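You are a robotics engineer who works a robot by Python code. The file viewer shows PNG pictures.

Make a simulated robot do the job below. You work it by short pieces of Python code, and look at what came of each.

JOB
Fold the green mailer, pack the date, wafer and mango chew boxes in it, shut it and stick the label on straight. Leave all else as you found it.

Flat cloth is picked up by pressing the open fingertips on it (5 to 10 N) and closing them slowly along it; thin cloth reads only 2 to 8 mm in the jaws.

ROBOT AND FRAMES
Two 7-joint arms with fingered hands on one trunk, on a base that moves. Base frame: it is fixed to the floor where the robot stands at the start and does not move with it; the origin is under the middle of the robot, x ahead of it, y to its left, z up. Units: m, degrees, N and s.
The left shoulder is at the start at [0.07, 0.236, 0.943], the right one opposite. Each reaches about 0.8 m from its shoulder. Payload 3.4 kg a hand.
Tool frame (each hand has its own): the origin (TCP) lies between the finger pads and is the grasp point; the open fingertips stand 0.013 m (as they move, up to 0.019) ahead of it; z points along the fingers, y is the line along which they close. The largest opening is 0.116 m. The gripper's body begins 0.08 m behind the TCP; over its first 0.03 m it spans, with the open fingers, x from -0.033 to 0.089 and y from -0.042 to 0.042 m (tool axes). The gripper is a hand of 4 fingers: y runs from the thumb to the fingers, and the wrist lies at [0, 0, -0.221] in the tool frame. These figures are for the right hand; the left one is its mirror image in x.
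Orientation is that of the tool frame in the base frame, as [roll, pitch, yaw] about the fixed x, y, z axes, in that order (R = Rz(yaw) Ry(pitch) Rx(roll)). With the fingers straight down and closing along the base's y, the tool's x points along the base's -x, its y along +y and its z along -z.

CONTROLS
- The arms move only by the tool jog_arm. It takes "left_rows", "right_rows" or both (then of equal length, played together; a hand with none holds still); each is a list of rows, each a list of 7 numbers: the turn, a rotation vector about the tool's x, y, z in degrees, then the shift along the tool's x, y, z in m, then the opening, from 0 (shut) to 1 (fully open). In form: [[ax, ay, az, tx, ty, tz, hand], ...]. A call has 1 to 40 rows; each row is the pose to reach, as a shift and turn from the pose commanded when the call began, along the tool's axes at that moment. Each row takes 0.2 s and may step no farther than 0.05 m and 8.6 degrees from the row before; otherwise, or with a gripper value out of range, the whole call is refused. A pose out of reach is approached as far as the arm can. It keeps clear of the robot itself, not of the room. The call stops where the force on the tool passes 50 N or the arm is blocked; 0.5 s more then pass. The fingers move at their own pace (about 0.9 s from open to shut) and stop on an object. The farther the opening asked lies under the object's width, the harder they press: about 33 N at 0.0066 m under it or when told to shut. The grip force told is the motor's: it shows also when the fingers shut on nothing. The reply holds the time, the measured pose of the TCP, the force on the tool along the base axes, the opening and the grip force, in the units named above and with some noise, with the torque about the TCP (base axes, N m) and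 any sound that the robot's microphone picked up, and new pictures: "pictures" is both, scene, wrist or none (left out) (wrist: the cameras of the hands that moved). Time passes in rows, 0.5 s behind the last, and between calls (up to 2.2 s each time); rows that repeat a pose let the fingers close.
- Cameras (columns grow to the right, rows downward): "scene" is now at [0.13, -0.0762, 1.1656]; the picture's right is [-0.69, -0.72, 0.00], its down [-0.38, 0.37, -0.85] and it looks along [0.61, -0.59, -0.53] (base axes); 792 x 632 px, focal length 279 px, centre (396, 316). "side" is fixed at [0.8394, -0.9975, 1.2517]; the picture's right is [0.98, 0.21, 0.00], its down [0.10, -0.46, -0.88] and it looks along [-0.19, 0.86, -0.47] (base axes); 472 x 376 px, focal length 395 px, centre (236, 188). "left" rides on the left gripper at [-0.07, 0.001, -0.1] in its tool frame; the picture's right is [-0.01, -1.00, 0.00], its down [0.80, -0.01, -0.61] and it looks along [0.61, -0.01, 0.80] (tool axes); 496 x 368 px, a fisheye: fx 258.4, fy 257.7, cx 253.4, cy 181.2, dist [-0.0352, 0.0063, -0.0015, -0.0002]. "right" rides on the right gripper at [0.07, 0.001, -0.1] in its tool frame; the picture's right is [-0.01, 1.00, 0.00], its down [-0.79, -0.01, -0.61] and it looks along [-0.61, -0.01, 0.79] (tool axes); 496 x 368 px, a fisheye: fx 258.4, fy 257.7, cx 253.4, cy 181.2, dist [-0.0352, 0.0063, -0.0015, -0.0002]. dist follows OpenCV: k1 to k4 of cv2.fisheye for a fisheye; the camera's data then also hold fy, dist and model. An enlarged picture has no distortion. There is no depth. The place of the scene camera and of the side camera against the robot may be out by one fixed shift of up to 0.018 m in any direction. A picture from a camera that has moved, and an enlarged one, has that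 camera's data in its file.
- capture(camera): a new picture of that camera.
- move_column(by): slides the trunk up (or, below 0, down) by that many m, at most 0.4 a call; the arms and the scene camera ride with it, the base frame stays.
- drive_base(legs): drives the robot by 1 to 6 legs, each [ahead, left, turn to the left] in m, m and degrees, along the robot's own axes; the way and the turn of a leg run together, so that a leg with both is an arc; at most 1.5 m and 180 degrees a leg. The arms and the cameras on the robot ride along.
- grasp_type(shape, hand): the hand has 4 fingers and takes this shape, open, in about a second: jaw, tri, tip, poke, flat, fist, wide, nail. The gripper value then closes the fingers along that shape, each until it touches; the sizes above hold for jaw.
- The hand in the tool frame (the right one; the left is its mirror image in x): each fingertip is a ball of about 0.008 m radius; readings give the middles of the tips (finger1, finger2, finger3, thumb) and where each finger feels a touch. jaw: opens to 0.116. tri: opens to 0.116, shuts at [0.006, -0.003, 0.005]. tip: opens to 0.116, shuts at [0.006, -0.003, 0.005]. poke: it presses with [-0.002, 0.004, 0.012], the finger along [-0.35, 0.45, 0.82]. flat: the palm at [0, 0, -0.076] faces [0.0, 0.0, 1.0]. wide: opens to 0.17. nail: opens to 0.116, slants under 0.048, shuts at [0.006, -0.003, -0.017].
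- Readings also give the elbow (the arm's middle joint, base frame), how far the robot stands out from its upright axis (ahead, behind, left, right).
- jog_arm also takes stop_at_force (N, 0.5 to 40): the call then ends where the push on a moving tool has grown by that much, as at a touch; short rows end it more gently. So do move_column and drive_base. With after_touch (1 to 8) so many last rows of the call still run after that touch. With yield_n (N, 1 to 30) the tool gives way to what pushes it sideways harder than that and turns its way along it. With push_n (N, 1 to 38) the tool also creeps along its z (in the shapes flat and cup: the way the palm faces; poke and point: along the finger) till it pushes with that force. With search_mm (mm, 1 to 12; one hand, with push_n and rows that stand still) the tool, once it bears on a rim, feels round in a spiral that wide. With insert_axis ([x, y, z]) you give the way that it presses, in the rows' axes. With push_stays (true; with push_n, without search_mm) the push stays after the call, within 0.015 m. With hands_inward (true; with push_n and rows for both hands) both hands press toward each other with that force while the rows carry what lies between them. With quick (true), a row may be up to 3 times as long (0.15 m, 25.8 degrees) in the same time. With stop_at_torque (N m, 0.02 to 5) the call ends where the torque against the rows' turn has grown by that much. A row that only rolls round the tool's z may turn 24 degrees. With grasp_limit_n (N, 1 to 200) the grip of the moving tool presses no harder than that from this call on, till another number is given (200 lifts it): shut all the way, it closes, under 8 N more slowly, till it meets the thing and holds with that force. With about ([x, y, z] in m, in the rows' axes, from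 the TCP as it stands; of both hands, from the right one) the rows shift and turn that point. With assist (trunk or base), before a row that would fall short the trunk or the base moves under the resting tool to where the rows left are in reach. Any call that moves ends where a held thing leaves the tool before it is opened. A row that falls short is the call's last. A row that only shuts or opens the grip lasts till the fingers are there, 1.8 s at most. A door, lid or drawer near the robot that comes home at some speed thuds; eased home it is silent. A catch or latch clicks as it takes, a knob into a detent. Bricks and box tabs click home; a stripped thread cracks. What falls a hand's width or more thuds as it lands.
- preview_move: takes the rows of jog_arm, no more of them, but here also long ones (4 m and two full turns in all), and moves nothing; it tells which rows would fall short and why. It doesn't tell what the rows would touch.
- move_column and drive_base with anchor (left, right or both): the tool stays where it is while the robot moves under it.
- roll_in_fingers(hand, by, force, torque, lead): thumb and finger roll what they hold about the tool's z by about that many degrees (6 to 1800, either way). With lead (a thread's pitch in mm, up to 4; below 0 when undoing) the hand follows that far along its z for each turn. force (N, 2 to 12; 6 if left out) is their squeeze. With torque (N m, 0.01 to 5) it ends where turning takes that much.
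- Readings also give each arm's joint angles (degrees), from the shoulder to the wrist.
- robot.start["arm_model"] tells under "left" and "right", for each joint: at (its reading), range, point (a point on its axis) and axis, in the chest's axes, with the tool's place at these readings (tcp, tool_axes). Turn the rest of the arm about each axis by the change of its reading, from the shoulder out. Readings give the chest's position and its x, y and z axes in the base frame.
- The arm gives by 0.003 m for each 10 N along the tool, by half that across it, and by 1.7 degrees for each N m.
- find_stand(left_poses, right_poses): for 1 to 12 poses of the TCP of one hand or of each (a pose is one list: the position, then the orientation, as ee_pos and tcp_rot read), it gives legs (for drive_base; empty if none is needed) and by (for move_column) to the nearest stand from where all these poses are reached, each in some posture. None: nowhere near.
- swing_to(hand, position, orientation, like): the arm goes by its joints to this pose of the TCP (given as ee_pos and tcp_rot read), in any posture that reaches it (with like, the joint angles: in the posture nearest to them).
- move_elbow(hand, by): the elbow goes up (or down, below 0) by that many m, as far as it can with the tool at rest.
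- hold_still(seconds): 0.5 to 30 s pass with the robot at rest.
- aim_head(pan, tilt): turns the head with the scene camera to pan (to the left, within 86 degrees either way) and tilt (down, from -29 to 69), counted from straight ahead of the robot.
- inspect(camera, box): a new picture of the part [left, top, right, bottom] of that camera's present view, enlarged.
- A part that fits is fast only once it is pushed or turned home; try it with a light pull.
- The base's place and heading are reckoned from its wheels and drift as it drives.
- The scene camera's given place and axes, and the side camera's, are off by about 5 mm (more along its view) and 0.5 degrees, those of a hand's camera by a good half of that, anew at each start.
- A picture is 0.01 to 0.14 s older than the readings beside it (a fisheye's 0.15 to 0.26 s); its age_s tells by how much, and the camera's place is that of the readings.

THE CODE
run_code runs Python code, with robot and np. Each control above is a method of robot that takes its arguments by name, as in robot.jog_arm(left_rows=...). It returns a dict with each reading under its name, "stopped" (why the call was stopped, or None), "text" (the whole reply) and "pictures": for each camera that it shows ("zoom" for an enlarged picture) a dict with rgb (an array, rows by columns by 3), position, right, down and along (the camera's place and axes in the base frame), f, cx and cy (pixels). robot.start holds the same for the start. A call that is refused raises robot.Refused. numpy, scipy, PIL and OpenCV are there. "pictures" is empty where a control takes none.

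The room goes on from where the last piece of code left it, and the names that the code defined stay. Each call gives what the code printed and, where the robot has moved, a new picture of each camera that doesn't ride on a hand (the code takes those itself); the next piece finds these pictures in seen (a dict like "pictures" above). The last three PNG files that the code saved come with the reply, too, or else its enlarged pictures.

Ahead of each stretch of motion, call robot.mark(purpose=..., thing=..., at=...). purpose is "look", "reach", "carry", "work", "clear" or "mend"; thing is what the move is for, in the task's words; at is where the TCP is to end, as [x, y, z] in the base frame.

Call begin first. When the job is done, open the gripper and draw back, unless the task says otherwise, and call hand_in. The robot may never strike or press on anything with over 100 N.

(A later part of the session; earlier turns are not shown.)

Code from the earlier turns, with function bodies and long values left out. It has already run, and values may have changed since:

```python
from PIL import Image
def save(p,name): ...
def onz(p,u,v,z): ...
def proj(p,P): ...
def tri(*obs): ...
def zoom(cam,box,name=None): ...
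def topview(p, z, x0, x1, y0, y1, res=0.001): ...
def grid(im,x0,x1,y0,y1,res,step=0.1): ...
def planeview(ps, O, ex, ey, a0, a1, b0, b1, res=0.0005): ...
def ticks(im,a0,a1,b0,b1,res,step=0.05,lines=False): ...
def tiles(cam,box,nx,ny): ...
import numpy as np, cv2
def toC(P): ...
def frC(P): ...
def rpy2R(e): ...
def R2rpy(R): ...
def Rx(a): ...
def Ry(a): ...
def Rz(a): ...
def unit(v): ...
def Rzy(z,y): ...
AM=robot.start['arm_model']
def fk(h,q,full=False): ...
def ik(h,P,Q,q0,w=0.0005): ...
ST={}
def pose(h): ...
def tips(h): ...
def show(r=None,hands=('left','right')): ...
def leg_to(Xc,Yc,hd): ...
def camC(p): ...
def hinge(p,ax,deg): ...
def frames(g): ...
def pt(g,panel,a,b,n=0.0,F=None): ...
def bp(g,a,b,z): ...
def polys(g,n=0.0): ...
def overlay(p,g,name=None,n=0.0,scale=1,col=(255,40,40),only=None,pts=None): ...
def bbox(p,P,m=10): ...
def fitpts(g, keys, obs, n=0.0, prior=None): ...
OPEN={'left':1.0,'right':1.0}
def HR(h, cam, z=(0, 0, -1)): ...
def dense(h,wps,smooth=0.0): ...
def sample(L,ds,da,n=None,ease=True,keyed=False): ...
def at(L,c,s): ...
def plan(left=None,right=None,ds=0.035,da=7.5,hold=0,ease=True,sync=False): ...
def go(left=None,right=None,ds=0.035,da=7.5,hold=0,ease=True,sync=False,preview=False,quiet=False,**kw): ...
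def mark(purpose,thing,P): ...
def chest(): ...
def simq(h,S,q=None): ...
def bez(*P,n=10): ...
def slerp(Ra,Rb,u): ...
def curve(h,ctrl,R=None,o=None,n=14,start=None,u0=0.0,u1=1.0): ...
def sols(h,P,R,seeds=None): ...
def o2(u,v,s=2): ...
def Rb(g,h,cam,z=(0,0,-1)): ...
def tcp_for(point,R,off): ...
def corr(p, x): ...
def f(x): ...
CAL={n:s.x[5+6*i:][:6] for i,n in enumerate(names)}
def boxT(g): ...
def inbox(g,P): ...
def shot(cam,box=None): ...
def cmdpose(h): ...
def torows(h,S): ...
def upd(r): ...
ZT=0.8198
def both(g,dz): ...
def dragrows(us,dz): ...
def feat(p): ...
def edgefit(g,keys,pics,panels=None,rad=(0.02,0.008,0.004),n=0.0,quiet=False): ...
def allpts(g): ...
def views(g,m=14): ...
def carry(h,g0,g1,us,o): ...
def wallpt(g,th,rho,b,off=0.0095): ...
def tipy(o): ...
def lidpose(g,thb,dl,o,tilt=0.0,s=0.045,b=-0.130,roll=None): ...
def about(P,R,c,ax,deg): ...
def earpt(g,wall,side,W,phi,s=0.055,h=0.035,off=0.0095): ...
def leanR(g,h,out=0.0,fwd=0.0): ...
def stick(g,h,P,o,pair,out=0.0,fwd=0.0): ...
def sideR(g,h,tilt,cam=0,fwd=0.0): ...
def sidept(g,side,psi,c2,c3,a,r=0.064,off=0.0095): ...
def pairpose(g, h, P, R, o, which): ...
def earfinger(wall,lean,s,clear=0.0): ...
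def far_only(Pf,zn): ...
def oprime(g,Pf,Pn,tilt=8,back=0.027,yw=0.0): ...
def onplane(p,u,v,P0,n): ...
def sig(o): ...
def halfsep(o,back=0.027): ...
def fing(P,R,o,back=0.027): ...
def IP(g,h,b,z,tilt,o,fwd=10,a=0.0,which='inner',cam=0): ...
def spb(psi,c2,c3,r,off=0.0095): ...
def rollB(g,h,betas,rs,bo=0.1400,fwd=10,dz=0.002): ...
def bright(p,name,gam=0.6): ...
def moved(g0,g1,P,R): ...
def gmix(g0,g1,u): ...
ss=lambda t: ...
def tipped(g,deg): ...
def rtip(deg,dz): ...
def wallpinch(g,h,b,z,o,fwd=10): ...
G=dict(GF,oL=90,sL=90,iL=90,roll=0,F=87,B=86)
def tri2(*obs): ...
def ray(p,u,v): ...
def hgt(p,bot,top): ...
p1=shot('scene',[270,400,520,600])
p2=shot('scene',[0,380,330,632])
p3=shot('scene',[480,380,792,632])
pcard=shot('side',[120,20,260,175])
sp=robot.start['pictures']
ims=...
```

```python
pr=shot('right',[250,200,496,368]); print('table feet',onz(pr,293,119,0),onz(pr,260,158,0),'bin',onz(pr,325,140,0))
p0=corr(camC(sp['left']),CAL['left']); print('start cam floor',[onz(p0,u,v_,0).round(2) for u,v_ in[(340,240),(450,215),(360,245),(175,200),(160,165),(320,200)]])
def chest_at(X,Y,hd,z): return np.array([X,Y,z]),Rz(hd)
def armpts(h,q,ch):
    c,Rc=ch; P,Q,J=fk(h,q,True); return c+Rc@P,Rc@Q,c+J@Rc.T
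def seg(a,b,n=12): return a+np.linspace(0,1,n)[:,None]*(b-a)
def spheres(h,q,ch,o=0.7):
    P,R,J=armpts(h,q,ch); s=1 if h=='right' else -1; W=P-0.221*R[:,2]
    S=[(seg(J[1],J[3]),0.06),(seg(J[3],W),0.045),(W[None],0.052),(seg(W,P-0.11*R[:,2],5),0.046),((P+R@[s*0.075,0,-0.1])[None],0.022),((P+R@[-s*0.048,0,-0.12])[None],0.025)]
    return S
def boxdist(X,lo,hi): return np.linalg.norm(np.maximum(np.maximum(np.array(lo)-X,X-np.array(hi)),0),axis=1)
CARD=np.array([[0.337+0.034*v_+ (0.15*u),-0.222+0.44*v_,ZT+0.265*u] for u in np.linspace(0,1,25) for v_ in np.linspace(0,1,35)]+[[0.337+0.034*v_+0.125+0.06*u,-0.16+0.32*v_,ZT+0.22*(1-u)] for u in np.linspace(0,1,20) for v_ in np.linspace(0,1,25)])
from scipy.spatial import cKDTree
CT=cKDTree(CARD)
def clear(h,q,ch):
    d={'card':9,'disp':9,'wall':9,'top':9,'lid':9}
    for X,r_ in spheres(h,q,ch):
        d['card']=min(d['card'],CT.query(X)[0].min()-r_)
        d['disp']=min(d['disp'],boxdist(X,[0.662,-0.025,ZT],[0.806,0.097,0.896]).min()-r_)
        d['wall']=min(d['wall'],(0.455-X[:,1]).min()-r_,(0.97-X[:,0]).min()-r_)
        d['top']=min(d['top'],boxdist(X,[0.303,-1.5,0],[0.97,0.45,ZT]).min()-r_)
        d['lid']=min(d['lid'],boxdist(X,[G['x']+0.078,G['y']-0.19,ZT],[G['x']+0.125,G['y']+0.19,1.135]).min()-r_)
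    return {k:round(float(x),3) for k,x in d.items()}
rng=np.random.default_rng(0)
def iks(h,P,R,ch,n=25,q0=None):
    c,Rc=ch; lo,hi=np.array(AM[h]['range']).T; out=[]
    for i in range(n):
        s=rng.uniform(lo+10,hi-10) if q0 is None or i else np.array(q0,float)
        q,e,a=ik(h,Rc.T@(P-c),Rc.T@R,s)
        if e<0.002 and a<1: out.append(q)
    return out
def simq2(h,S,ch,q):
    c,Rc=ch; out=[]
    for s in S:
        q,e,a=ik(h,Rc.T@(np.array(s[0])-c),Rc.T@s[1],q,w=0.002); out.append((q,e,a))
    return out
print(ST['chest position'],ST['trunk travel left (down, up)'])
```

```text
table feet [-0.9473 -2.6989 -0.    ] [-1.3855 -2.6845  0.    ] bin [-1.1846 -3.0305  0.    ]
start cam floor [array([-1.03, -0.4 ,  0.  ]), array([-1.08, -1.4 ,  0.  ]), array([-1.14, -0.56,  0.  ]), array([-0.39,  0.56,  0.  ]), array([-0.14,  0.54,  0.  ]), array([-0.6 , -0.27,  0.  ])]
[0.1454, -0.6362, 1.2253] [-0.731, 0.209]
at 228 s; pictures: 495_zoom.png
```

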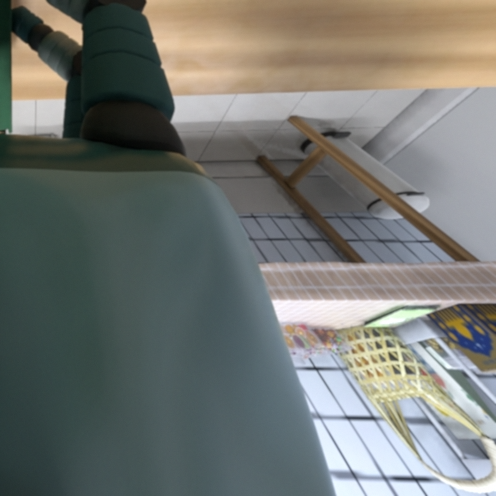

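```python
def downR(az,tilt=0.0,h='right'):
    # fingers down, camera toward az, wrist leaning away from the camera side by tilt
    return Rz(az)@Ry(-tilt)@HR(h,0)
def fromrobot(ch,p,R=None):
    c,Rc=ch; P=np.array([c[0],c[1],0])+Rc@np.array(p,float); return P if R is None else (P,Rc@R)
ch0=chest(); ZS=ch0[0][2]
Pr,Rr=pose('right'); Pl,Rl=pose('left')
TR=(np.array([0.16,-0.47,1.175]),downR(-55,6)); TL=(np.array([0.33,0.17,0.99]),downR(0,0,'left'))
PTr,RTr=fromrobot(ch0,*TR); PTl,RTl=fromrobot(ch0,*TL)
SRr=[(Pr+[0,0,0.0],Rr,0.3),(Pr+[-0.003,0,0.02],Rr,0.35)]; SRr+=curve('right',[Pr+[-0.01,0,0.12],Pr+[-0.1,-0.18,0.22],PTr],RTr,0.8,n=14,start=SRr[-1],u0=0.12)
SLl=[(Pl,Rl,0.3),(Pl+[-0.003,0,0.02],Rl,0.35)]; SLl+=curve('left',[Pl+[-0.005,0,0.11],Pl+[-0.02,0.03,0.14],PTl],RTl,0.6,n=14,start=SLl[-1],u0=0.3)
for h,S in(('right',SRr),('left',SLl)):
    Q=simq2(h,S,ch0,ST[h+'_joint angles'])
    for (q,e,a),s in list(zip(Q,S))[1::2]: print(h[0],np.round(q).astype(int),round(e,4),s[0].round(3),clear(h,q,ch0))
qT=simq2('right',SRr,ch0,ST['right_joint angles'])[-1][0]; qL=simq2('left',SLl,ch0,ST['left_joint angles'])[-1][0]
def trial(name,ch,P,R,q=qT):
    P0,R0=fromrobot(ch,*TR); S=curve('right',[np.r_[P[:2],P0[2]+0.01],np.r_[P[:2],P[2]+0.12],P],R,0.8,n=12,start=(P0,R0,0.8),u1=0.6)
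    Q=simq2('right',S,ch,q); print(name)
    for (q,e,a),s in list(zip(Q,S))[1::2]: print('  ',np.round(q).astype(int),round(e,4),s[0].round(3),clear('right',q,ch))
SA=chest_at(0.04,-0.03,90,ZS); SY=chest_at(0.078,-0.07,90,ZS); SM=chest_at(-0.10,-0.80,90,ZS)
trial('purple',SA,np.array([0.70,0.186,0.838]),downR(38,10))
trial('orange',SA,np.array([0.60,0.345,0.836]),downR(16,6))
trial('yellow',SY,np.array([0.855,0.0,0.817]),downR(3,7))
trial('mailer',SM,np.array([0.46,-0.73,0.841]),downR(-2,10))
```

```text
r [  63   63  -78  112 -114   77  -37] 0.0 [ 0.454 -0.906  0.901] {'card': 0.636, 'disp': 0.871, 'wall': 0.438, 'top': 0.144, 'lid': 0.003}
r [  67   67  -75  116 -109   82  -36] 0.0 [ 0.446 -0.916  0.944] {'card': 0.649, 'disp': 0.888, 'wall': 0.446, 'top': 0.187, 'lid': 0.011}
r [  70   73  -72  121 -103   87  -31] 0.0 [ 0.427 -0.943  0.986] {'card': 0.676, 'disp': 0.924, 'wall': 0.465, 'top': 0.229, 'lid': 0.03}
r [ 73  83 -68 125 -96  91 -27] 0.0 [ 0.397 -0.98   1.028] {'card': 0.716, 'disp': 0.974, 'wall': 0.496, 'top': 0.271, 'lid': 0.067}
r [ 77  95 -65 129 -88  95 -26] 0.0 [ 0.355 -1.022  1.068] {'card': 0.738, 'disp': 1.032, 'wall': 0.54, 'top': 0.311, 'lid': 0.135}
r [ 81 108 -61 132 -80 100 -27] 0.0 [ 0.301 -1.063  1.106] {'card': 0.738, 'disp': 1.042, 'wall': 0.598, 'top': 0.35, 'lid': 0.218}
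r [ 87 122 -58 133 -73 106 -30] 0.0 [ 0.234 -1.098  1.142] {'card': 0.738, 'disp': 1.042, 'wall': 0.67, 'top': 0.392, 'lid': 0.305}
r [ 89 138 -51 133 -67 113 -35] 0.0 [ 0.155 -1.121  1.175] {'card': 0.738, 'disp': 1.042, 'wall': 0.756, 'top': 0.414, 'lid': 0.392}
l [  79   14  -99   88 -111   75  -14] 0.0 [ 0.46  -0.654  0.882] {'card': 0.18, 'disp': 0.499, 'wall': 0.432, 'top': 0.124, 'lid': -0.002}
l [  82   15  -97   92 -108   79  -14] 0.0 [ 0.458 -0.652  0.917] {'card': 0.181, 'disp': 0.501, 'wall': 0.434, 'top': 0.159, 'lid': -0.0}
l [  85   18  -95   96 -106   82  -13] 0.0 [ 0.453 -0.645  0.945] {'card': 0.18, 'disp': 0.502, 'wall': 0.439, 'top': 0.187, 'lid': 0.005}
l [  86   21  -93   99 -102   84  -13] 0.0 [ 0.442 -0.631  0.966] {'card': 0.179, 'disp': 0.5, 'wall': 0.446, 'top': 0.209, 'lid': 0.011}
l [ 87  26 -92 105 -99  87 -13] 0.0 [ 0.426 -0.609  0.981] {'card': 0.177, 'disp': 0.496, 'wall': 0.459, 'top': 0.224, 'lid': 0.024}
l [ 88  34 -91 113 -96  88 -12] 0.0 [ 0.4   -0.577  0.989] {'card': 0.179, 'disp': 0.491, 'wall': 0.48, 'top': 0.233, 'lid': 0.047}
l [ 88  44 -90 123 -94  89 -11] 0.0 [ 0.365 -0.534  0.992] {'card': 0.196, 'disp': 0.492, 'wall': 0.511, 'top': 0.236, 'lid': 0.092}
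l [ 88  60 -91 136 -93  89 -14] 0.0 [ 0.318 -0.479  0.99 ] {'card': 0.233, 'disp': 0.515, 'wall': 0.555, 'top': 0.234, 'lid': 0.16}
purple
   [ 85 133 -58 118 -78 108 -48] 0.0 [0.59  0.154 1.162] {'card': 0.108, 'disp': 0.341, 'wall': 0.243, 'top': 0.347, 'lid': 0.42}
   [ 85 130 -68 110 -85  99 -56] 0.0 [0.644 0.169 1.119] {'card': 0.105, 'disp': 0.293, 'wall': 0.228, 'top': 0.347, 'lid': 0.43}
   [ 85 129 -80 106 -90  87 -60] 0.0 [0.676 0.179 1.055] {'card': 0.098, 'disp': 0.231, 'wall': 0.219, 'top': 0.298, 'lid': 0.434}
   [ 85 127 -93 102 -93  74 -62] 0.0 [0.693 0.184 0.981] {'card': 0.09, 'disp': 0.161, 'wall': 0.211, 'top': 0.223, 'lid': 0.44}
   [  86  122 -106   97  -95   61  -61] 0.0 [0.699 0.186 0.905] {'card': 0.08, 'disp': 0.095, 'wall': 0.204, 'top': 0.148, 'lid': 0.455}
   [  88  116 -120   91  -95   49  -60] 0.0 [0.7   0.186 0.838] {'card': 0.06, 'disp': 0.046, 'wall': 0.203, 'top': 0.081, 'lid': 0.479}
orange
   [ 78 120 -53 119 -76 108 -27] 0.0 [0.548 0.221 1.162] {'card': 0.116, 'disp': 0.339, 'wall': 0.181, 'top': 0.347, 'lid': 0.475}
   [ 72 110 -57 110 -84 101 -22] 0.0 [0.573 0.281 1.118] {'card': 0.111, 'disp': 0.325, 'wall': 0.125, 'top': 0.347, 'lid': 0.522}
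   [ 68 103 -63 104 -90  92 -18] 0.0 [0.589 0.318 1.054] {'card': 0.091, 'disp': 0.309, 'wall': 0.092, 'top': 0.298, 'lid': 0.55}
   [ 63  99 -71  99 -93  80 -14] 0.0 [0.597 0.337 0.979] {'card': 0.079, 'disp': 0.269, 'wall': 0.072, 'top': 0.223, 'lid': 0.57}
   [ 57  93 -77  94 -95  69 -14] 0.0 [0.6   0.344 0.903] {'card': 0.045, 'disp': 0.234, 'wall': 0.065, 'top': 0.147, 'lid': 0.588}
   [ 52  87 -82  87 -97  59 -13] 0.0 [0.6   0.345 0.836] {'card': 0.012, 'disp': 0.214, 'wall': 0.064, 'top': 0.08, 'lid': 0.603}
yellow
   [ 87 140 -61 110 -82 109 -54] 0.0 [0.677 0.052 1.16 ] {'card': 0.103, 'disp': 0.328, 'wall': 0.214, 'top': 0.346, 'lid': 0.356}
   [ 86 136 -71  93 -90 100 -60] 0.0 [0.764 0.027 1.113] {'card': 0.099, 'disp': 0.281, 'wall': 0.124, 'top': 0.346, 'lid': 0.369}
   [ 88 131 -83  80 -93  90 -60] 0.0 [0.817 0.011 1.045] {'card': 0.087, 'disp': 0.212, 'wall': 0.069, 'top': 0.288, 'lid': 0.382}
   [ 94 127 -98  70 -94  79 -59] 0.0 [0.844 0.003 0.965] {'card': 0.07, 'disp': 0.134, 'wall': 0.042, 'top': 0.209, 'lid': 0.396}
   [ 103  122 -115   61  -93   68  -62] 0.0 [0.854 0.    0.886] {'card': 0.05, 'disp': 0.059, 'wall': 0.032, 'top': 0.129, 'lid': 0.414}
   [ 118  119 -134   49  -91   61  -67] 0.0 [0.855 0.    0.817] {'card': 0.024, 'disp': 0.001, 'wall': 0.031, 'top': 0.06, 'lid': 0.438}
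mailer
   [ 92 145 -57 130 -74 113 -37] 0.0026 [ 0.408 -0.678  1.162] {'card': 0.444, 'disp': 0.732, 'wall': 0.483, 'top': 0.355, 'lid': 0.131}
   [ 97 145 -68 128 -85 113 -33] 0.0179 [ 0.433 -0.703  1.12 ] {'card': 0.444, 'disp': 0.719, 'wall': 0.447, 'top': 0.333, 'lid': 0.079}
   [104 145 -82 126 -98 113 -26] 0.0268 [ 0.449 -0.719  1.057] {'card': 0.427, 'disp': 0.701, 'wall': 0.424, 'top': 0.298, 'lid': 0.014}
   [ 54 145 -90 126 -87  62 -15] 0.0289 [ 0.457 -0.727  0.983] {'card': 0.415, 'disp': 0.674, 'wall': 0.417, 'top': 0.21, 'lid': -0.018}
   [  1 140 -90 129 -45   2 -43] 0.0 [ 0.46  -0.73   0.908] {'card': 0.46, 'disp': 0.702, 'wall': 0.432, 'top': 0.151, 'lid': -0.003}
   [-13 126 -82 122 -39  -9 -44] 0.0 [ 0.46  -0.73   0.841] {'card': 0.457, 'disp': 0.694, 'wall': 0.432, 'top': 0.084, 'lid': -0.003}
at 228 s; pictures: none, as the robot has not moved
```

```python
def setup(TR_,TL_,zs):
    global TR,TL,qT,qL,SRr,SLl
    TR,TL=TR_,TL_; ch=(np.r_[ch0[0][:2],zs],ch0[1]); dz=np.array([0,0,zs-ZS])
    PTr,RTr=fromrobot(ch0,TR[0]-dz,TR[1]); PTl,RTl=fromrobot(ch0,TL[0]-dz,TL[1])
    SRr=[(Pr,Rr,0.3),(Pr+[-0.004,0,0.02],Rr,0.35)]; SRr+=curve('right',[Pr+[-0.015,0,0.12],Pr+[-0.08,-0.08,0.22],PTr],RTr,0.8,n=14,start=SRr[-1],u0=0.15)
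    SLl=[(Pl,Rl,0.3),(Pl+[-0.004,0,0.02],Rl,0.35)]; SLl+=curve('left',[Pl+[-0.015,0,0.16],Pl+[-0.03,0.10,0.16],PTl+[0.12,-0.08,0.04],PTl],RTl,0.4,n=14,start=SLl[-1],u0=0.3)
    out=[]
    for h,S in(('right',SRr),('left',SLl)):
        Q=simq2(h,S,ch0,ST[h+'_joint angles']); out.append(Q[-1][0])
        for (q,e,a),s in list(zip(Q,S))[3::3]: print(h[0],np.round(q).astype(int),round(e,4),s[0].round(3),clear(h,q,ch0))
    qT,qL=out
def trial(name,ch,P,R,last=3):
    P0,R0=fromrobot(ch,*TR); S=curve('right',[np.r_[P[:2],P0[2]+0.0],np.r_[P[:2],P[2]+0.12],P],R,0.8,n=12,start=(P0,R0,0.8),u1=0.6)
    Q=simq2('right',S,ch,qT); print(name,'left arm',clear('left',qL,ch),'start',P0.round(2),clear('right',qT,ch))
    for (q,e,a),s in list(zip(Q,S))[3::4]: print('  ',np.round(q).astype(int),round(e,4),s[0].round(3),clear('right',q,ch),armpts('right',q,ch)[2][3].round(2))
for zs in(1.27,):
    setup((np.array([0.26,-0.42,1.16]),downR(-55,6)),(np.array([0.24,0.42,0.98]),downR(45,0,'left')),zs)
    trial('purple',chest_at(0.04,0.07,90,zs),np.array([0.70,0.186,0.838]),downR(38,10))
    trial('orange',chest_at(0.04,0.09,90,zs),np.array([0.60,0.345,0.836]),downR(16,6))
    trial('yellow',chest_at(0.078,-0.10,90,zs),np.array([0.855,0.0,0.8315]),downR(3,7))
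    trial('mailer',chest_at(-0.04,-0.68,45,zs),np.array([0.46,-0.73,0.841]),downR(-2,10))
```

```text
r [  67   66  -76  116 -109   82  -37] 0.0 [ 0.445 -0.911  0.944] {'card': 0.644, 'disp': 0.884, 'wall': 0.447, 'top': 0.187, 'lid': 0.012}
r [  72   72  -71  122 -101   90  -26] 0.0 [ 0.42  -0.934  1.005] {'card': 0.667, 'disp': 0.92, 'wall': 0.472, 'top': 0.247, 'lid': 0.037}
r [ 76  82 -66 128 -92  97 -17] 0.0 [ 0.38  -0.97   1.057] {'card': 0.71, 'disp': 0.975, 'wall': 0.515, 'top': 0.3, 'lid': 0.089}
r [ 80  97 -62 133 -83 101 -12] 0.0 [ 0.325 -1.017  1.095] {'card': 0.738, 'disp': 1.042, 'wall': 0.577, 'top': 0.339, 'lid': 0.176}
r [ 85 117 -61 137 -76 104 -13] 0.0 [ 0.254 -1.07   1.115] {'card': 0.738, 'disp': 1.042, 'wall': 0.657, 'top': 0.363, 'lid': 0.268}
l [  85   19  -95   97 -106   82  -13] 0.0 [ 0.451 -0.642  0.946] {'card': 0.179, 'disp': 0.501, 'wall': 0.441, 'top': 0.188, 'lid': 0.006}
l [  89   33  -92  111 -101   86  -11] 0.0 [ 0.429 -0.575  0.991] {'card': 0.181, 'disp': 0.493, 'wall': 0.461, 'top': 0.234, 'lid': 0.03}
l [ 89  58 -91 127 -98  87  -6] 0.0 [ 0.386 -0.463  0.993] {'card': 0.204, 'disp': 0.491, 'wall': 0.501, 'top': 0.236, 'lid': 0.15}
l [ 86  91 -94 137 -99  83 -13] 0.0 [ 0.318 -0.332  0.969] {'card': 0.094, 'disp': 0.409, 'wall': 0.535, 'top': 0.213, 'lid': 0.295}
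l [  81  120 -100  138 -100   76  -26] 0.0 [ 0.226 -0.23   0.935] {'card': 0.138, 'disp': 0.413, 'wall': 0.56, 'top': 0.192, 'lid': 0.424}
purple left arm {'card': 0.649, 'disp': 0.878, 'wall': 0.069, 'top': 0.613, 'lid': 0.983} start [0.46 0.33 1.16] {'card': 0.146, 'disp': 0.358, 'wall': 0.065, 'top': 0.392, 'lid': 0.591}
   [ 90 142 -80 120 -90  92 -59] 0.0 [0.629 0.229 1.103] {'card': 0.113, 'disp': 0.296, 'wall': 0.169, 'top': 0.346, 'lid': 0.495} [ 0.47 -0.06  1.27]
   [  95  142 -104  106 -100   71  -73] 0.0 [0.691 0.191 0.975] {'card': 0.097, 'disp': 0.159, 'wall': 0.207, 'top': 0.217, 'lid': 0.488} [ 0.46 -0.06  1.24]
   [ 108  136 -130   90 -107   54  -75] 0.0 [0.7   0.186 0.838] {'card': 0.029, 'disp': 0.046, 'wall': 0.203, 'top': 0.081, 'lid': 0.508} [ 0.48 -0.03  1.2 ]
orange left arm {'card': 0.651, 'disp': 0.879, 'wall': 0.049, 'top': 0.613, 'lid': 0.997} start [0.46 0.35 1.16] {'card': 0.146, 'disp': 0.358, 'wall': 0.045, 'top': 0.392, 'lid': 0.61}
   [ 82 123 -75 124 -87  92 -23] 0.0 [0.559 0.346 1.103] {'card': 0.134, 'disp': 0.365, 'wall': 0.06, 'top': 0.346, 'lid': 0.586} [0.52 0.03 1.3 ]
   [ 76 119 -96 116 -98  69 -17] 0.0 [0.595 0.345 0.973] {'card': 0.087, 'disp': 0.272, 'wall': 0.064, 'top': 0.217, 'lid': 0.604} [0.53 0.05 1.29]
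   [  71  102 -116  101 -103   44  -11] 0.0 [0.6   0.345 0.836] {'card': 0.034, 'disp': 0.214, 'wall': 0.064, 'top': 0.08, 'lid': 0.667} [0.55 0.12 1.27]
yellow left arm {'card': 0.605, 'disp': 0.842, 'wall': 0.239, 'top': 0.585, 'lid': 0.842} start [0.5  0.16 1.16] {'card': 0.141, 'disp': 0.361, 'wall': 0.235, 'top': 0.391, 'lid': 0.428}
   [ 86 132 -80  98 -91  91 -51] 0.0 [0.749 0.047 1.102] {'card': 0.138, 'disp': 0.269, 'wall': 0.139, 'top': 0.345, 'lid': 0.364} [ 0.53 -0.19  1.29]
   [  94  122 -106   68  -91   72  -55] 0.0 [0.842 0.006 0.97 ] {'card': 0.114, 'disp': 0.139, 'wall': 0.044, 'top': 0.213, 'lid': 0.397} [ 0.56 -0.15  1.25]
   [ 138  118 -145   41  -99   61  -67] 0.0 [0.855 0.    0.832] {'card': 0.042, 'disp': 0.011, 'wall': 0.031, 'top': 0.075, 'lid': 0.441} [ 0.56 -0.09  1.17]
mailer left arm {'card': 0.526, 'disp': 0.825, 'wall': 0.57, 'top': 0.496, 'lid': 0.659} start [ 0.44 -0.79  1.16] {'card': 0.554, 'disp': 0.836, 'wall': 0.443, 'top': 0.404, 'lid': 0.114}
   [ 79 109 -69 139 -87  93 -10] 0.0 [ 0.454 -0.749  1.104] {'card': 0.497, 'disp': 0.774, 'wall': 0.434, 'top': 0.347, 'lid': 0.06} [ 0.32 -1.03  1.29]
   [  66  103  -86  137 -111   72   -4] 0.0 [ 0.459 -0.732  0.977] {'card': 0.465, 'disp': 0.718, 'wall': 0.432, 'top': 0.22, 'lid': -0.002} [ 0.35 -1.01  1.29]
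   [  55   87  -99  122 -130   56    7] 0.0 [ 0.46  -0.73   0.841] {'card': 0.457, 'disp': 0.694, 'wall': 0.432, 'top': 0.084, 'lid': -0.003} [ 0.39 -0.97  1.24]
at 228 s; pictures: none, as the robot has not moved
```

```python
def family(h,P,R,ch,n=40):
    Q=iks(h,P,R,ch,n); out=[]
    for q in Q:
        el=armpts(h,q,ch)[2][3]; c=clear(h,q,ch); out.append((el[2],q,el,c))
    out.sort(key=lambda x:-x[0]); last=9
    for z,q,el,c in out:
        if last-z>0.015: print('   ',np.round(q).astype(int),el.round(2),'card',c['card'],'wall',c['wall']); last=z
for nm,ch,P,R in[('purple 1.38',chest_at(0.04,0.03,90,1.38),np.array([0.70,0.186,0.838]),downR(38,10)),
 ('orange 1.38',chest_at(0.04,0.03,90,1.38),np.array([0.60,0.345,0.836]),downR(16,6)),
 ('yellow 1.28',chest_at(0.078,-0.13,90,1.28),np.array([0.855,0.0,0.8315]),downR(3,7)),
 ('yellow 1.22',chest_at(0.078,-0.20,90,1.22),np.array([0.855,0.0,0.8315]),downR(3,7))]:
    print(nm); family('right',P,R,ch)
print('reach',max(np.linalg.norm(fk('right',[0,30,0,q4,0,0,0],True)[2][5]-fk('right',[0,30,0,q4,0,0,0],True)[2][1]) for q4 in range(2,40,2)))
```

```text
purple 1.38
    [  57   82 -145   66 -162  -12   41] [0.54 0.13 1.33] card 0.082 wall 0.203
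    [-49  76 -13  66 111 -20 102] [0.54 0.06 1.31] card 0.081 wall 0.203
    [ -49   58   14   66 -100   37  -74] [0.51 0.01 1.27] card 0.064 wall 0.203
    [  58   38  145   66  116   48 -168] [0.46 0.26 1.25] card 0.035 wall 0.136
    [  53   33  139   66  123   53 -164] [0.44 0.26 1.23] card 0.024 wall 0.135
    [ 44  26 127  66 -45 -61  24] [0.41 0.25 1.2 ] card 0.004 wall 0.145
    [ 39  22 121  66 -38 -64  28] [0.4  0.24 1.18] card -0.005 wall 0.156
    [  22   16  102   66  162   72 -137] [0.38 0.19 1.14] card -0.025 wall 0.203
    [  3  16  80  66   5 -73  60] [0.38 0.11 1.13] card -0.034 wall 0.203
orange 1.38
    [  75   67 -145   71  -73   22  -17] [0.52 0.21 1.33] card 0.06 wall 0.064
    [  55   73 -115   70   92  -30  166] [0.53 0.18 1.31] card 0.052 wall 0.064
    [ 32  74 -84  70 -97  36 -14] [0.53 0.15 1.29] card 0.043 wall 0.064
    [ 12  72 -57  70  76 -42 164] [0.53 0.14 1.28] card 0.035 wall 0.064
    [ -4  66 -31  70  67 -48 161] [0.52 0.11 1.25] card 0.023 wall 0.064
    [  58    5  119   71  118   52 -109] [0.33 0.32 1.23] card 0.073 wall 0.064
    [  46    1  103   71  131   62 -101] [0.31 0.29 1.19] card 0.064 wall 0.064
    [-10  36  15  70  35 -70 141] [0.44 0.09 1.16] card -0.024 wall 0.064
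    [ 29   0  81  70 -30 -72  92] [0.3  0.24 1.14] card 0.047 wall 0.064
    [ 12   7  56  70  -8 -77 109] [0.33 0.17 1.12] card 0.019 wall 0.064
yellow 1.28
    [  35   83 -118   36  -12   43  -82] [ 0.58 -0.04  1.23] card 0.095 wall 0.031
    [-35  73   0  36 -70  52 -68] [ 0.58 -0.08  1.2 ] card 0.074 wall 0.031
    [  50   57  139   36   93   59 -106] [0.55 0.03 1.18] card 0.044 wall 0.031
    [  42   53  127   36  111   64 -104] [0.54 0.02 1.16] card 0.024 wall 0.031
    [-18  55  46  36  49 -69 109] [ 0.55 -0.08  1.14] card 0.015 wall 0.031
    [ 21  47  99  36 -27 -74  85] [ 0.53 -0.01  1.12] card -0.012 wall 0.031
yellow 1.22
    [-55  94  -8  43 -37  48 -65] [ 0.59 -0.1   1.21] card 0.067 wall 0.031
    [-50  86   7  43 118 -54 122] [ 0.59 -0.13  1.19] card 0.054 wall 0.031
    [  75   53  127   43 -102  -59   80] [0.55 0.   1.17] card 0.03 wall 0.031
    [ 69  51 121  43 -90 -64  79] [0.54 0.01 1.15] card 0.015 wall 0.031
    [ 54  46 107  43 -65 -73  81] [0.53 0.   1.12] card -0.019 wall 0.031
    [ 41  45  94  43 -44 -80  86] [ 0.53 -0.02  1.09] card -0.043 wall 0.031
    [ 23  46  76  43 -13 -85  97] [ 0.53 -0.06  1.07] card -0.049 wall 0.031
reach 0.5798623976188757
at 228 s; pictures: none, as the robot has not moved
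```

```python
def setup2(TR_,TL_,zs,verbose=True):
    global TR,TL,qT,qL,SRr,SLl,chz
    TR,TL=TR_,TL_; chz=(np.r_[ch0[0][:2],zs],ch0[1]); dz=np.array([0,0,zs-ZS])
    PTr,RTr=fromrobot(chz,*TR); PTl,RTl=fromrobot(chz,*TL); A=Pr+dz; B=Pl+dz
    SRr=curve('right',[A+[-0.02,0,0.07],(A+PTr)/2+[0.02,0,0.04],PTr],RTr,0.8,n=12,start=(A,Rr,0.3),u0=0.1)
    SLl=curve('left',[B+[-0.02,0,0.07],B+[-0.1,0.12,0.08],PTl+[0.05,-0.1,0.0],PTl],RTl,0.4,n=12,start=(B,Rl,0.3),u0=0.2)
    out=[]
    for h,S in(('right',SRr),('left',SLl)):
        Q=simq2(h,S,chz,ST[h+'_joint angles']); out.append(Q[-1][0])
        if verbose:
            for (q,e,a),s in list(zip(Q,S))[2::3]: print(h[0],np.round(q).astype(int),round(e,4),s[0].round(3),clear(h,q,chz))
    qT,qL=out
for zs in(1.29,1.34):
    print('==',zs)
    setup2((np.array([0.28,-0.40,1.13]),downR(-55,0)),(np.array([0.25,0.42,1.0]),downR(45,0,'left')),zs,zs==1.29)
    trial('purple',chest_at(0.04,0.04,90,zs),np.array([0.70,0.186,0.838]),downR(38,0))
    trial('orange',chest_at(0.04,0.06,90,zs),np.array([0.60,0.345,0.836]),downR(16,0))
    if zs<1.3: trial('yellow',chest_at(0.08,-0.10,90,zs),np.array([0.855,0.0,0.8315]),downR(3,7))
    trial('mailer',chest_at(-0.04,-0.68,45,zs),np.array([0.46,-0.73,0.841]),downR(-2,7))
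```

```text
== 1.29
r [  65   67  -76  117 -109   82  -29] 0.0 [ 0.435 -0.919  0.997] {'card': 0.653, 'disp': 0.902, 'wall': 0.454, 'top': 0.24, 'lid': 0.02}
r [  68   77  -72  123 -100   87  -18] 0.0 [ 0.4   -0.951  1.045] {'card': 0.69, 'disp': 0.951, 'wall': 0.491, 'top': 0.288, 'lid': 0.058}
r [ 72  92 -68 130 -89  91 -11] 0.0 [ 0.347 -0.997  1.089] {'card': 0.749, 'disp': 1.02, 'wall': 0.549, 'top': 0.333, 'lid': 0.142}
r [ 77 112 -66 135 -78  95 -11] 0.0 [ 0.274 -1.049  1.13 ] {'card': 0.756, 'disp': 1.063, 'wall': 0.63, 'top': 0.375, 'lid': 0.246}
l [  82   25  -98  105 -110   79   -7] 0.0 [ 0.424 -0.612  0.977] {'card': 0.201, 'disp': 0.52, 'wall': 0.467, 'top': 0.219, 'lid': 0.032}
l [  83   51  -98  128 -108   82    4] 0.0 [ 0.362 -0.502  0.997] {'card': 0.237, 'disp': 0.528, 'wall': 0.526, 'top': 0.24, 'lid': 0.135}
l [  83   90 -100  142 -106   79   -6] 0.0002 [ 0.294 -0.358  1.001] {'card': 0.138, 'disp': 0.454, 'wall': 0.536, 'top': 0.245, 'lid': 0.293}
l [  82  118  -99  137 -100   76  -25] 0.0 [ 0.236 -0.23   1.   ] {'card': 0.161, 'disp': 0.429, 'wall': 0.556, 'top': 0.251, 'lid': 0.424}
purple left arm {'card': 0.657, 'disp': 0.885, 'wall': 0.089, 'top': 0.627, 'lid': 0.965} start [0.44 0.32 1.13] {'card': 0.157, 'disp': 0.382, 'wall': 0.069, 'top': 0.374, 'lid': 0.593}
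   [ 79 132 -84 113 -84  85 -56] 0.0 [0.623 0.226 1.081] {'card': 0.101, 'disp': 0.278, 'wall': 0.163, 'top': 0.325, 'lid': 0.514} [ 0.5  -0.05  1.33]
   [  82  126 -106   94  -87   68  -71] 0.0 [0.69  0.191 0.967] {'card': 0.111, 'disp': 0.158, 'wall': 0.196, 'top': 0.211, 'lid': 0.527} [ 0.51 -0.03  1.3 ]
   [  94  111 -138   76  -78   47  -77] 0.0 [0.7   0.186 0.838] {'card': 0.086, 'disp': 0.057, 'wall': 0.189, 'top': 0.082, 'lid': 0.574} [0.54 0.03 1.26]
orange left arm {'card': 0.659, 'disp': 0.886, 'wall': 0.069, 'top': 0.627, 'lid': 0.979} start [0.44 0.34 1.13] {'card': 0.168, 'disp': 0.382, 'wall': 0.049, 'top': 0.374, 'lid': 0.612}
   [ 73 116 -76 117 -84  85 -23] 0.0 [0.553 0.344 1.08 ] {'card': 0.121, 'disp': 0.353, 'wall': 0.058, 'top': 0.325, 'lid': 0.599} [0.53 0.04 1.32]
   [ 67 109 -92 104 -89  65 -21] 0.0 [0.594 0.345 0.966] {'card': 0.092, 'disp': 0.267, 'wall': 0.058, 'top': 0.21, 'lid': 0.627} [0.54 0.07 1.31]
   [  59   92 -106   88  -86   44  -22] 0.0 [0.6   0.345 0.836] {'card': 0.05, 'disp': 0.214, 'wall': 0.058, 'top': 0.08, 'lid': 0.682} [0.55 0.14 1.28]
yellow left arm {'card': 0.613, 'disp': 0.849, 'wall': 0.229, 'top': 0.598, 'lid': 0.844} start [0.48 0.18 1.13] {'card': 0.114, 'disp': 0.352, 'wall': 0.209, 'top': 0.374, 'lid': 0.46}
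   [ 79 131 -86  98 -86  82 -50] 0.0 [0.744 0.053 1.079] {'card': 0.169, 'disp': 0.247, 'wall': 0.139, 'top': 0.323, 'lid': 0.386} [ 0.54 -0.19  1.32]
   [  88  119 -111   67  -84   64  -55] 0.0 [0.841 0.007 0.962] {'card': 0.141, 'disp': 0.131, 'wall': 0.045, 'top': 0.206, 'lid': 0.414} [ 0.57 -0.14  1.28]
   [ 149  121 -145   36 -109   62  -71] 0.0 [0.855 0.    0.832] {'card': 0.042, 'disp': 0.011, 'wall': 0.031, 'top': 0.075, 'lid': 0.455} [ 0.56 -0.08  1.17]
mailer left arm {'card': 0.529, 'disp': 0.822, 'wall': 0.563, 'top': 0.5, 'lid': 0.663} start [ 0.44 -0.76  1.13] {'card': 0.519, 'disp': 0.798, 'wall': 0.433, 'top': 0.374, 'lid': 0.075}
   [ 72 107 -72 136 -89  86 -10] 0.0 [ 0.454 -0.74   1.082] {'card': 0.484, 'disp': 0.757, 'wall': 0.426, 'top': 0.326, 'lid': 0.031} [ 0.33 -1.02  1.32]
   [  61  100  -85  133 -110   68   -5] 0.0 [ 0.459 -0.731  0.969] {'card': 0.464, 'disp': 0.714, 'wall': 0.426, 'top': 0.213, 'lid': -0.008} [ 0.36 -1.    1.3 ]
   [  51   85  -96  117 -126   53    4] 0.0 [ 0.46  -0.73   0.841] {'card': 0.456, 'disp': 0.693, 'wall': 0.426, 'top': 0.084, 'lid': -0.009} [ 0.39 -0.96  1.25]
== 1.34
purple left arm {'card': 0.682, 'disp': 0.907, 'wall': 0.089, 'top': 0.662, 'lid': 0.974} start [0.44 0.32 1.13] {'card': 0.158, 'disp': 0.421, 'wall': 0.069, 'top': 0.374, 'lid': 0.61}
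   [ 73 131 -90 112 -85  73 -56] 0.0 [0.623 0.226 1.081] {'card': 0.101, 'disp': 0.278, 'wall': 0.163, 'top': 0.325, 'lid': 0.546} [ 0.5  -0.04  1.39]
   [  78  120 -113   90  -82   56  -72] 0.0 [0.69  0.191 0.967] {'card': 0.111, 'disp': 0.158, 'wall': 0.196, 'top': 0.211, 'lid': 0.566} [ 0.53 -0.    1.35]
   [  71   91 -145   66  -35   29  -97] 0.0 [0.7   0.186 0.838] {'card': 0.1, 'disp': 0.057, 'wall': 0.189, 'top': 0.082, 'lid': 0.667} [0.55 0.11 1.31]
orange left arm {'card': 0.683, 'disp': 0.908, 'wall': 0.069, 'top': 0.662, 'lid': 0.987} start [0.44 0.34 1.13] {'card': 0.168, 'disp': 0.431, 'wall': 0.049, 'top': 0.374, 'lid': 0.629}
   [ 68 114 -82 116 -87  75 -22] 0.0 [0.553 0.344 1.08 ] {'card': 0.121, 'disp': 0.353, 'wall': 0.058, 'top': 0.325, 'lid': 0.624} [0.54 0.05 1.38]
   [ 62 104 -96 100 -89  56 -20] 0.0 [0.594 0.345 0.966] {'card': 0.092, 'disp': 0.267, 'wall': 0.058, 'top': 0.21, 'lid': 0.661} [0.55 0.09 1.36]
   [  52   84 -107   79  -81   36  -25] 0.0 [0.6   0.345 0.836] {'card': 0.06, 'disp': 0.214, 'wall': 0.058, 'top': 0.08, 'lid': 0.712} [0.54 0.17 1.3 ]
mailer left arm {'card': 0.529, 'disp': 0.822, 'wall': 0.563, 'top': 0.5, 'lid': 0.676} start [ 0.44 -0.76  1.13] {'card': 0.519, 'disp': 0.798, 'wall': 0.433, 'top': 0.374, 'lid': 0.075}
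   [ 66 106 -77 135 -97  77  -8] 0.0 [ 0.454 -0.74   1.082] {'card': 0.484, 'disp': 0.757, 'wall': 0.426, 'top': 0.326, 'lid': 0.031} [ 0.34 -1.02  1.37]
   [  56   95  -89  128 -117   62   -2] 0.0 [ 0.459 -0.731  0.969] {'card': 0.464, 'disp': 0.714, 'wall': 0.426, 'top': 0.213, 'lid': -0.008} [ 0.37 -0.99  1.34]
   [  46   78  -97  108 -130   47    7] 0.0 [ 0.46  -0.73   0.841] {'card': 0.456, 'disp': 0.693, 'wall': 0.426, 'top': 0.084, 'lid': -0.009} [ 0.4  -0.94  1.28]
at 228 s; pictures: none, as the robot has not moved
```

```python
ZS1=1.29
setup2((np.array([0.28,-0.40,1.16]),downR(-55,0)),(np.array([0.25,0.42,1.0]),downR(45,0,'left')),ZS1,False)
mark('clear','green mailer',SRr[-1][0])
Pr,Rr=pose('right'); Pl,Rl=pose('left')
r=upd(robot.jog_arm(left_rows=torows('left',[(Pl,Rl,0.32)]*2),right_rows=torows('right',[(Pr,Rr,0.32)]*2))); OPEN.update(left=0.32,right=0.32)
r=upd(robot.move_column(by=ZS1-ST['chest position'][2])); show(r)
ch=chest(); PTr,RTr=fromrobot(ch,*TR); PTl,RTl=fromrobot(ch,*TL); A=pose('right')[0]; B=pose('left')[0]
r=go(right=curve('right',[A+[-0.02,0,0.07],(A+PTr)/2+[0.02,0,0.04],PTr],RTr,0.8,n=12,u0=0.1),left=curve('left',[B+[-0.02,0,0.07],B+[-0.1,0.12,0.08],PTl+[0.05,-0.1,0.0],PTl],RTl,0.4,n=12,u0=0.2),ds=0.042)
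v=views(G)
G=edgefit(G,['x','y','yaw','B','lid','F'],v,panels=['lid','tuck','dL','dR','oL','B','F','oR'],rad=(0.008,0.004))
overlay(v[0],G,'a.png'); bright(v[0],'b.png',0.8); overlay(v[1],G,'c.png')
```

```text
t 231.1 stopped: None
L P [ 0.4618 -0.6547  0.9255] z [ 0.18 -0.   -0.98] y [0.04 1.   0.01] F [0.3 0.1 0.2] op 0.0371 g 0.0 q [78, 14, -101, 87, -112, 73, -14] elb [ 0.32 -0.38  1.23]
R P [ 0.4558 -0.9074  0.9425] z [ 0.17 -0.01 -0.99] y [-0.05 -1.    0.  ] F [ 0.4 -1.4 -0.2] op 0.0373 g 0.1 q [62, 62, -80, 110, -116, 75, -36] elb [ 0.2  -1.12  1.22]
t 234.9 stopped: None
L P [ 0.2378 -0.2351  0.9974] z [-0.  0. -1.] y [-0.71  0.7   0.  ] F [ 0.5 -0.2  0.4] op 0.0462 g 0.0 q [81, 117, -98, 137, -99, 76, -24] elb [-0.05 -0.16  1.29]
R P [ 0.278  -1.0553  1.1597] z [-0.01 -0.   -1.  ] y [-0.81 -0.59  0.01] F [-0.5  0.6  0.7] op 0.0928 g 0.0 q [77, 110, -59, 131, -74, 101, -11] elb [-0.   -1.16  1.32]
   | left joints allow a turn about the tool's z of: [150.0, -200.0]
   | right joints allow a turn about the tool's z of: [180.0, -160.0]
{'x': 0.4577, 'y': -0.7815, 'yaw': -2.0356, 'B': 86.0908, 'lid': -1.4679, 'F': 90.1024} n [175, 230] med 0.79
at 235 s; pictures: scene, side, a.png, b.png, c.png
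```

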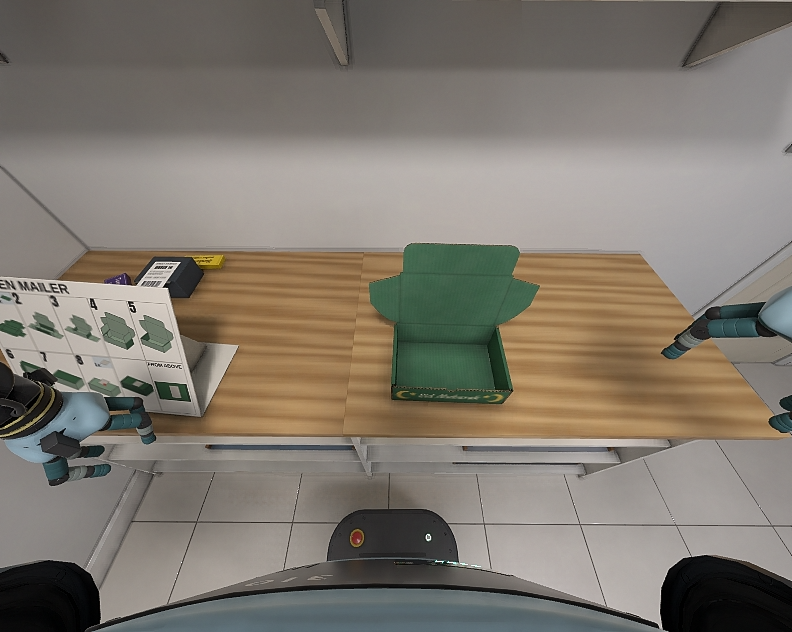

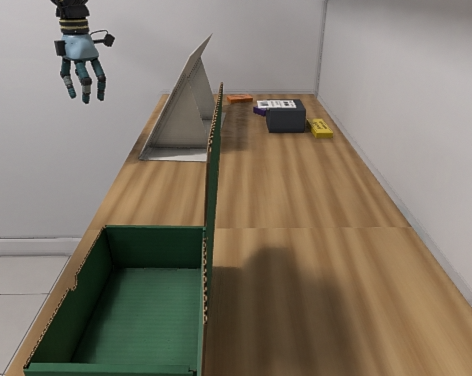

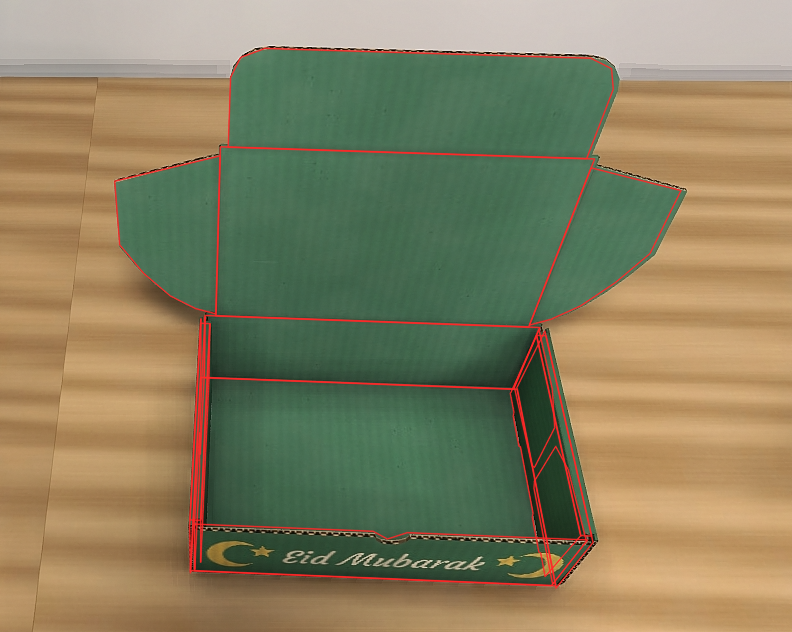

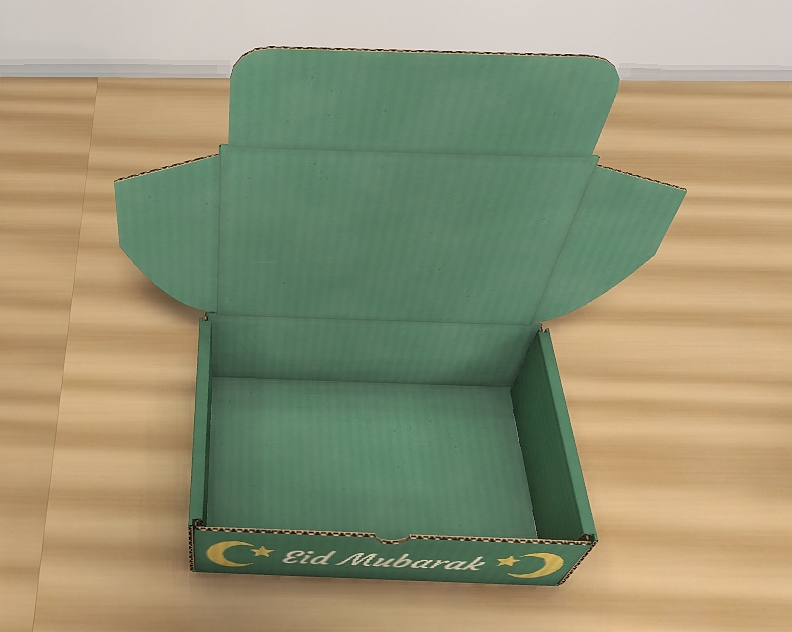

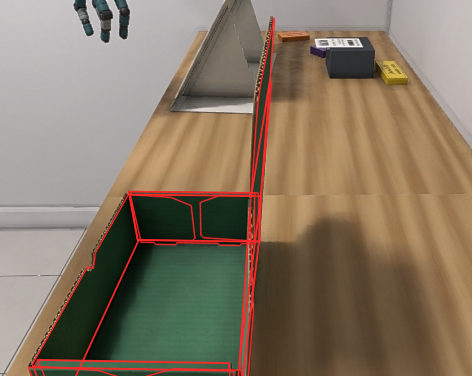

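```python
pc=shot('scene',[95,240,235,305]); save(pc,'a.png')
save(shot('scene',[98,262,150,295]),'b.png')
pk=shot('scene',[0,330,215,425]); save(pk,'c.png')
p=shot('scene')
o,d=ray(p,344,67); print('bracket',o+d*(0.975-o[0])/d[0]); o,d=ray(p,685,67); print('bracket',o+d*(0.975-o[0])/d[0]); o,d=ray(p,5,62); print('bracket',o+d*(0.975-o[0])/d[0])
```

```text
bracket [ 0.975  -0.5352  1.3139]
bracket [ 0.975  -1.3188  1.3194]
bracket [0.975  0.241  1.3171]
at 235 s; pictures: a.png, b.png, c.png
```

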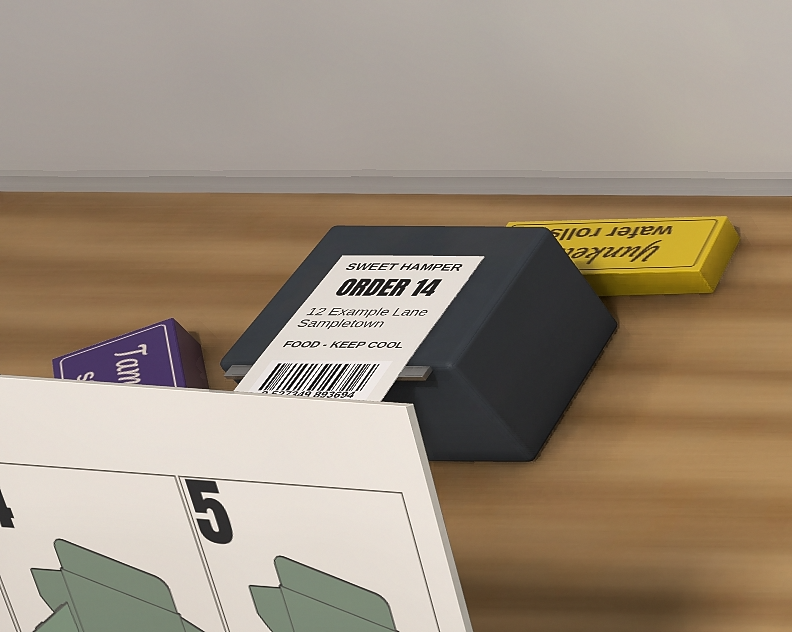

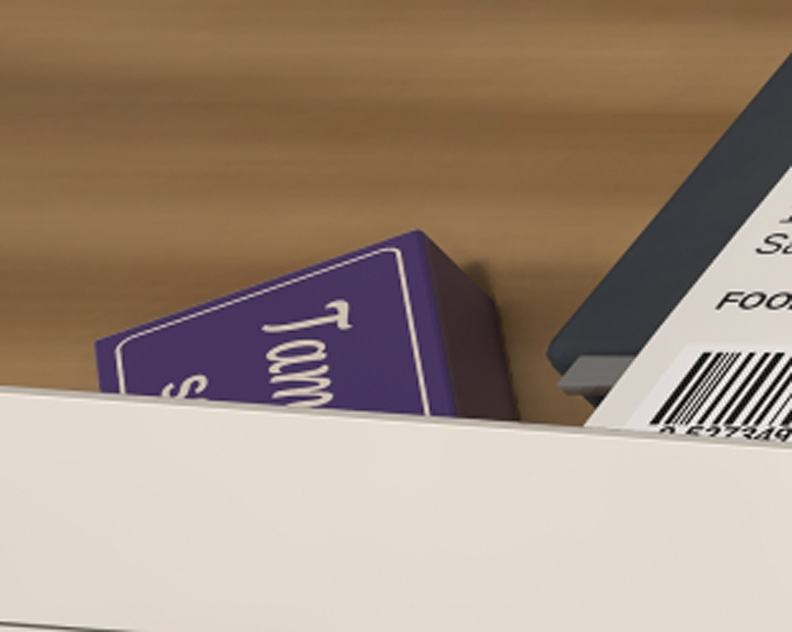

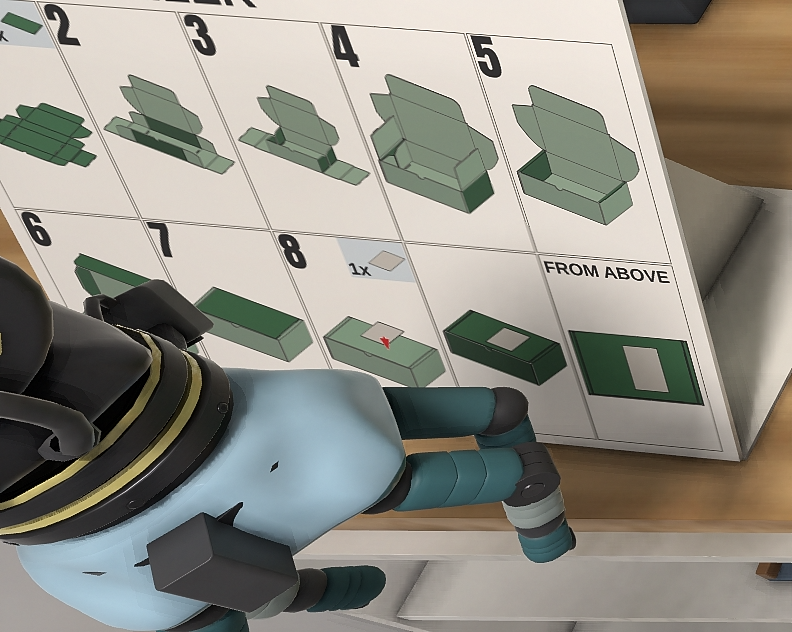

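```python
A=onz(pc,174,319,ZT+0.022); B=onz(pc,52,360,ZT+0.022); print('purple far',A,B,np.linalg.norm(A-B))
Cn=np.array([0.659,0.189,ZT+0.022]); Dn=np.array([0.693,0.145,ZT+0.022]); print('centre',(A+B+Cn+Dn)/4,'len',np.linalg.norm(A-Dn),np.linalg.norm(B-Cn),np.degrees(np.arctan2(*(A+B-Cn-Dn)[[1,0]])))
print('label',[onz(pc,*u,0.8955) for u in[(342,255),(485,256)]],'plate',[onz(pc,*u,0.895) for u in[(224,374),(426,374),(432,366)]])
def basepose():
    x,y,h=ST['robot x, y, heading']; P=toC([x,y,0]); return np.array([P[0],P[1],h-13.85])
def legs(*T,start=None):
    p=basepose() if start is None else np.array(start,float); out=[]
    for t in T:
        t=np.array(t,float); d=Rz(-p[2])@np.r_[t[:2]-p[:2],0]; turn=t[2]-p[2]; a=np.radians(turn); k=1 if abs(a)<1e-6 else (a/2)/np.sin(a/2)
        w=k*Rz(-turn/2)@d; out.append([float(w[0]),float(w[1]),float(turn)]); p=t
    return out
print(leg_to(-0.06,-0.56,90),legs((-0.06,-0.56,90),(0.035,0.03,90)))
mark('reach','date box',[0.435,0.31,1.16])
r=upd(robot.aim_head(pan=-68,tilt=42))
r=upd(robot.drive_base(legs=legs((-0.06,-0.56,90),(0.035,0.03,90)))); show(r); print(basepose())
```

```text
purple far [0.7844 0.2068 0.8418] [0.751  0.254  0.8418] 0.05782694935481866
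centre [0.7218 0.1987 0.8418] len 0.11036096778227311 0.11261939345307954 34.672813657390805
label [array([0.7781, 0.0726, 0.8955]), array([ 0.7782, -0.0041,  0.8955])] plate [array([0.6885, 0.0839, 0.895 ]), array([ 0.6896, -0.0169,  0.895 ]), array([ 0.6953, -0.017 ,  0.895 ])]
[0.04033597760888482, 0.11017865801422885, 89.55] [[0.04033597760888475, 0.11017865801422883, 89.55], [0.5900000000000001, -0.09499999999999988, 0.0]]
t 244.5 stopped: None
L P [-0.3988  0.2756  0.9971] z [ 0. -0. -1.] y [-0.69 -0.73  0.  ] F [ 0.   0.  -0.3] op 0.0462 g 0.1 q [81, 117, -98, 137, -99, 76, -24] elb [-0.47 -0.01  1.3 ]
R P [0.4197 0.3263 1.1589] z [ 0.   -0.01 -1.  ] y [ 0.6  -0.8   0.01] F [ 0.1 -0.5  0.2] op 0.0928 g 0.0 q [77, 110, -59, 131, -74, 101, -11] elb [0.52 0.05 1.32]
[ 0.0181  0.0303 91.45  ]
at 245 s; pictures: scene, side
```

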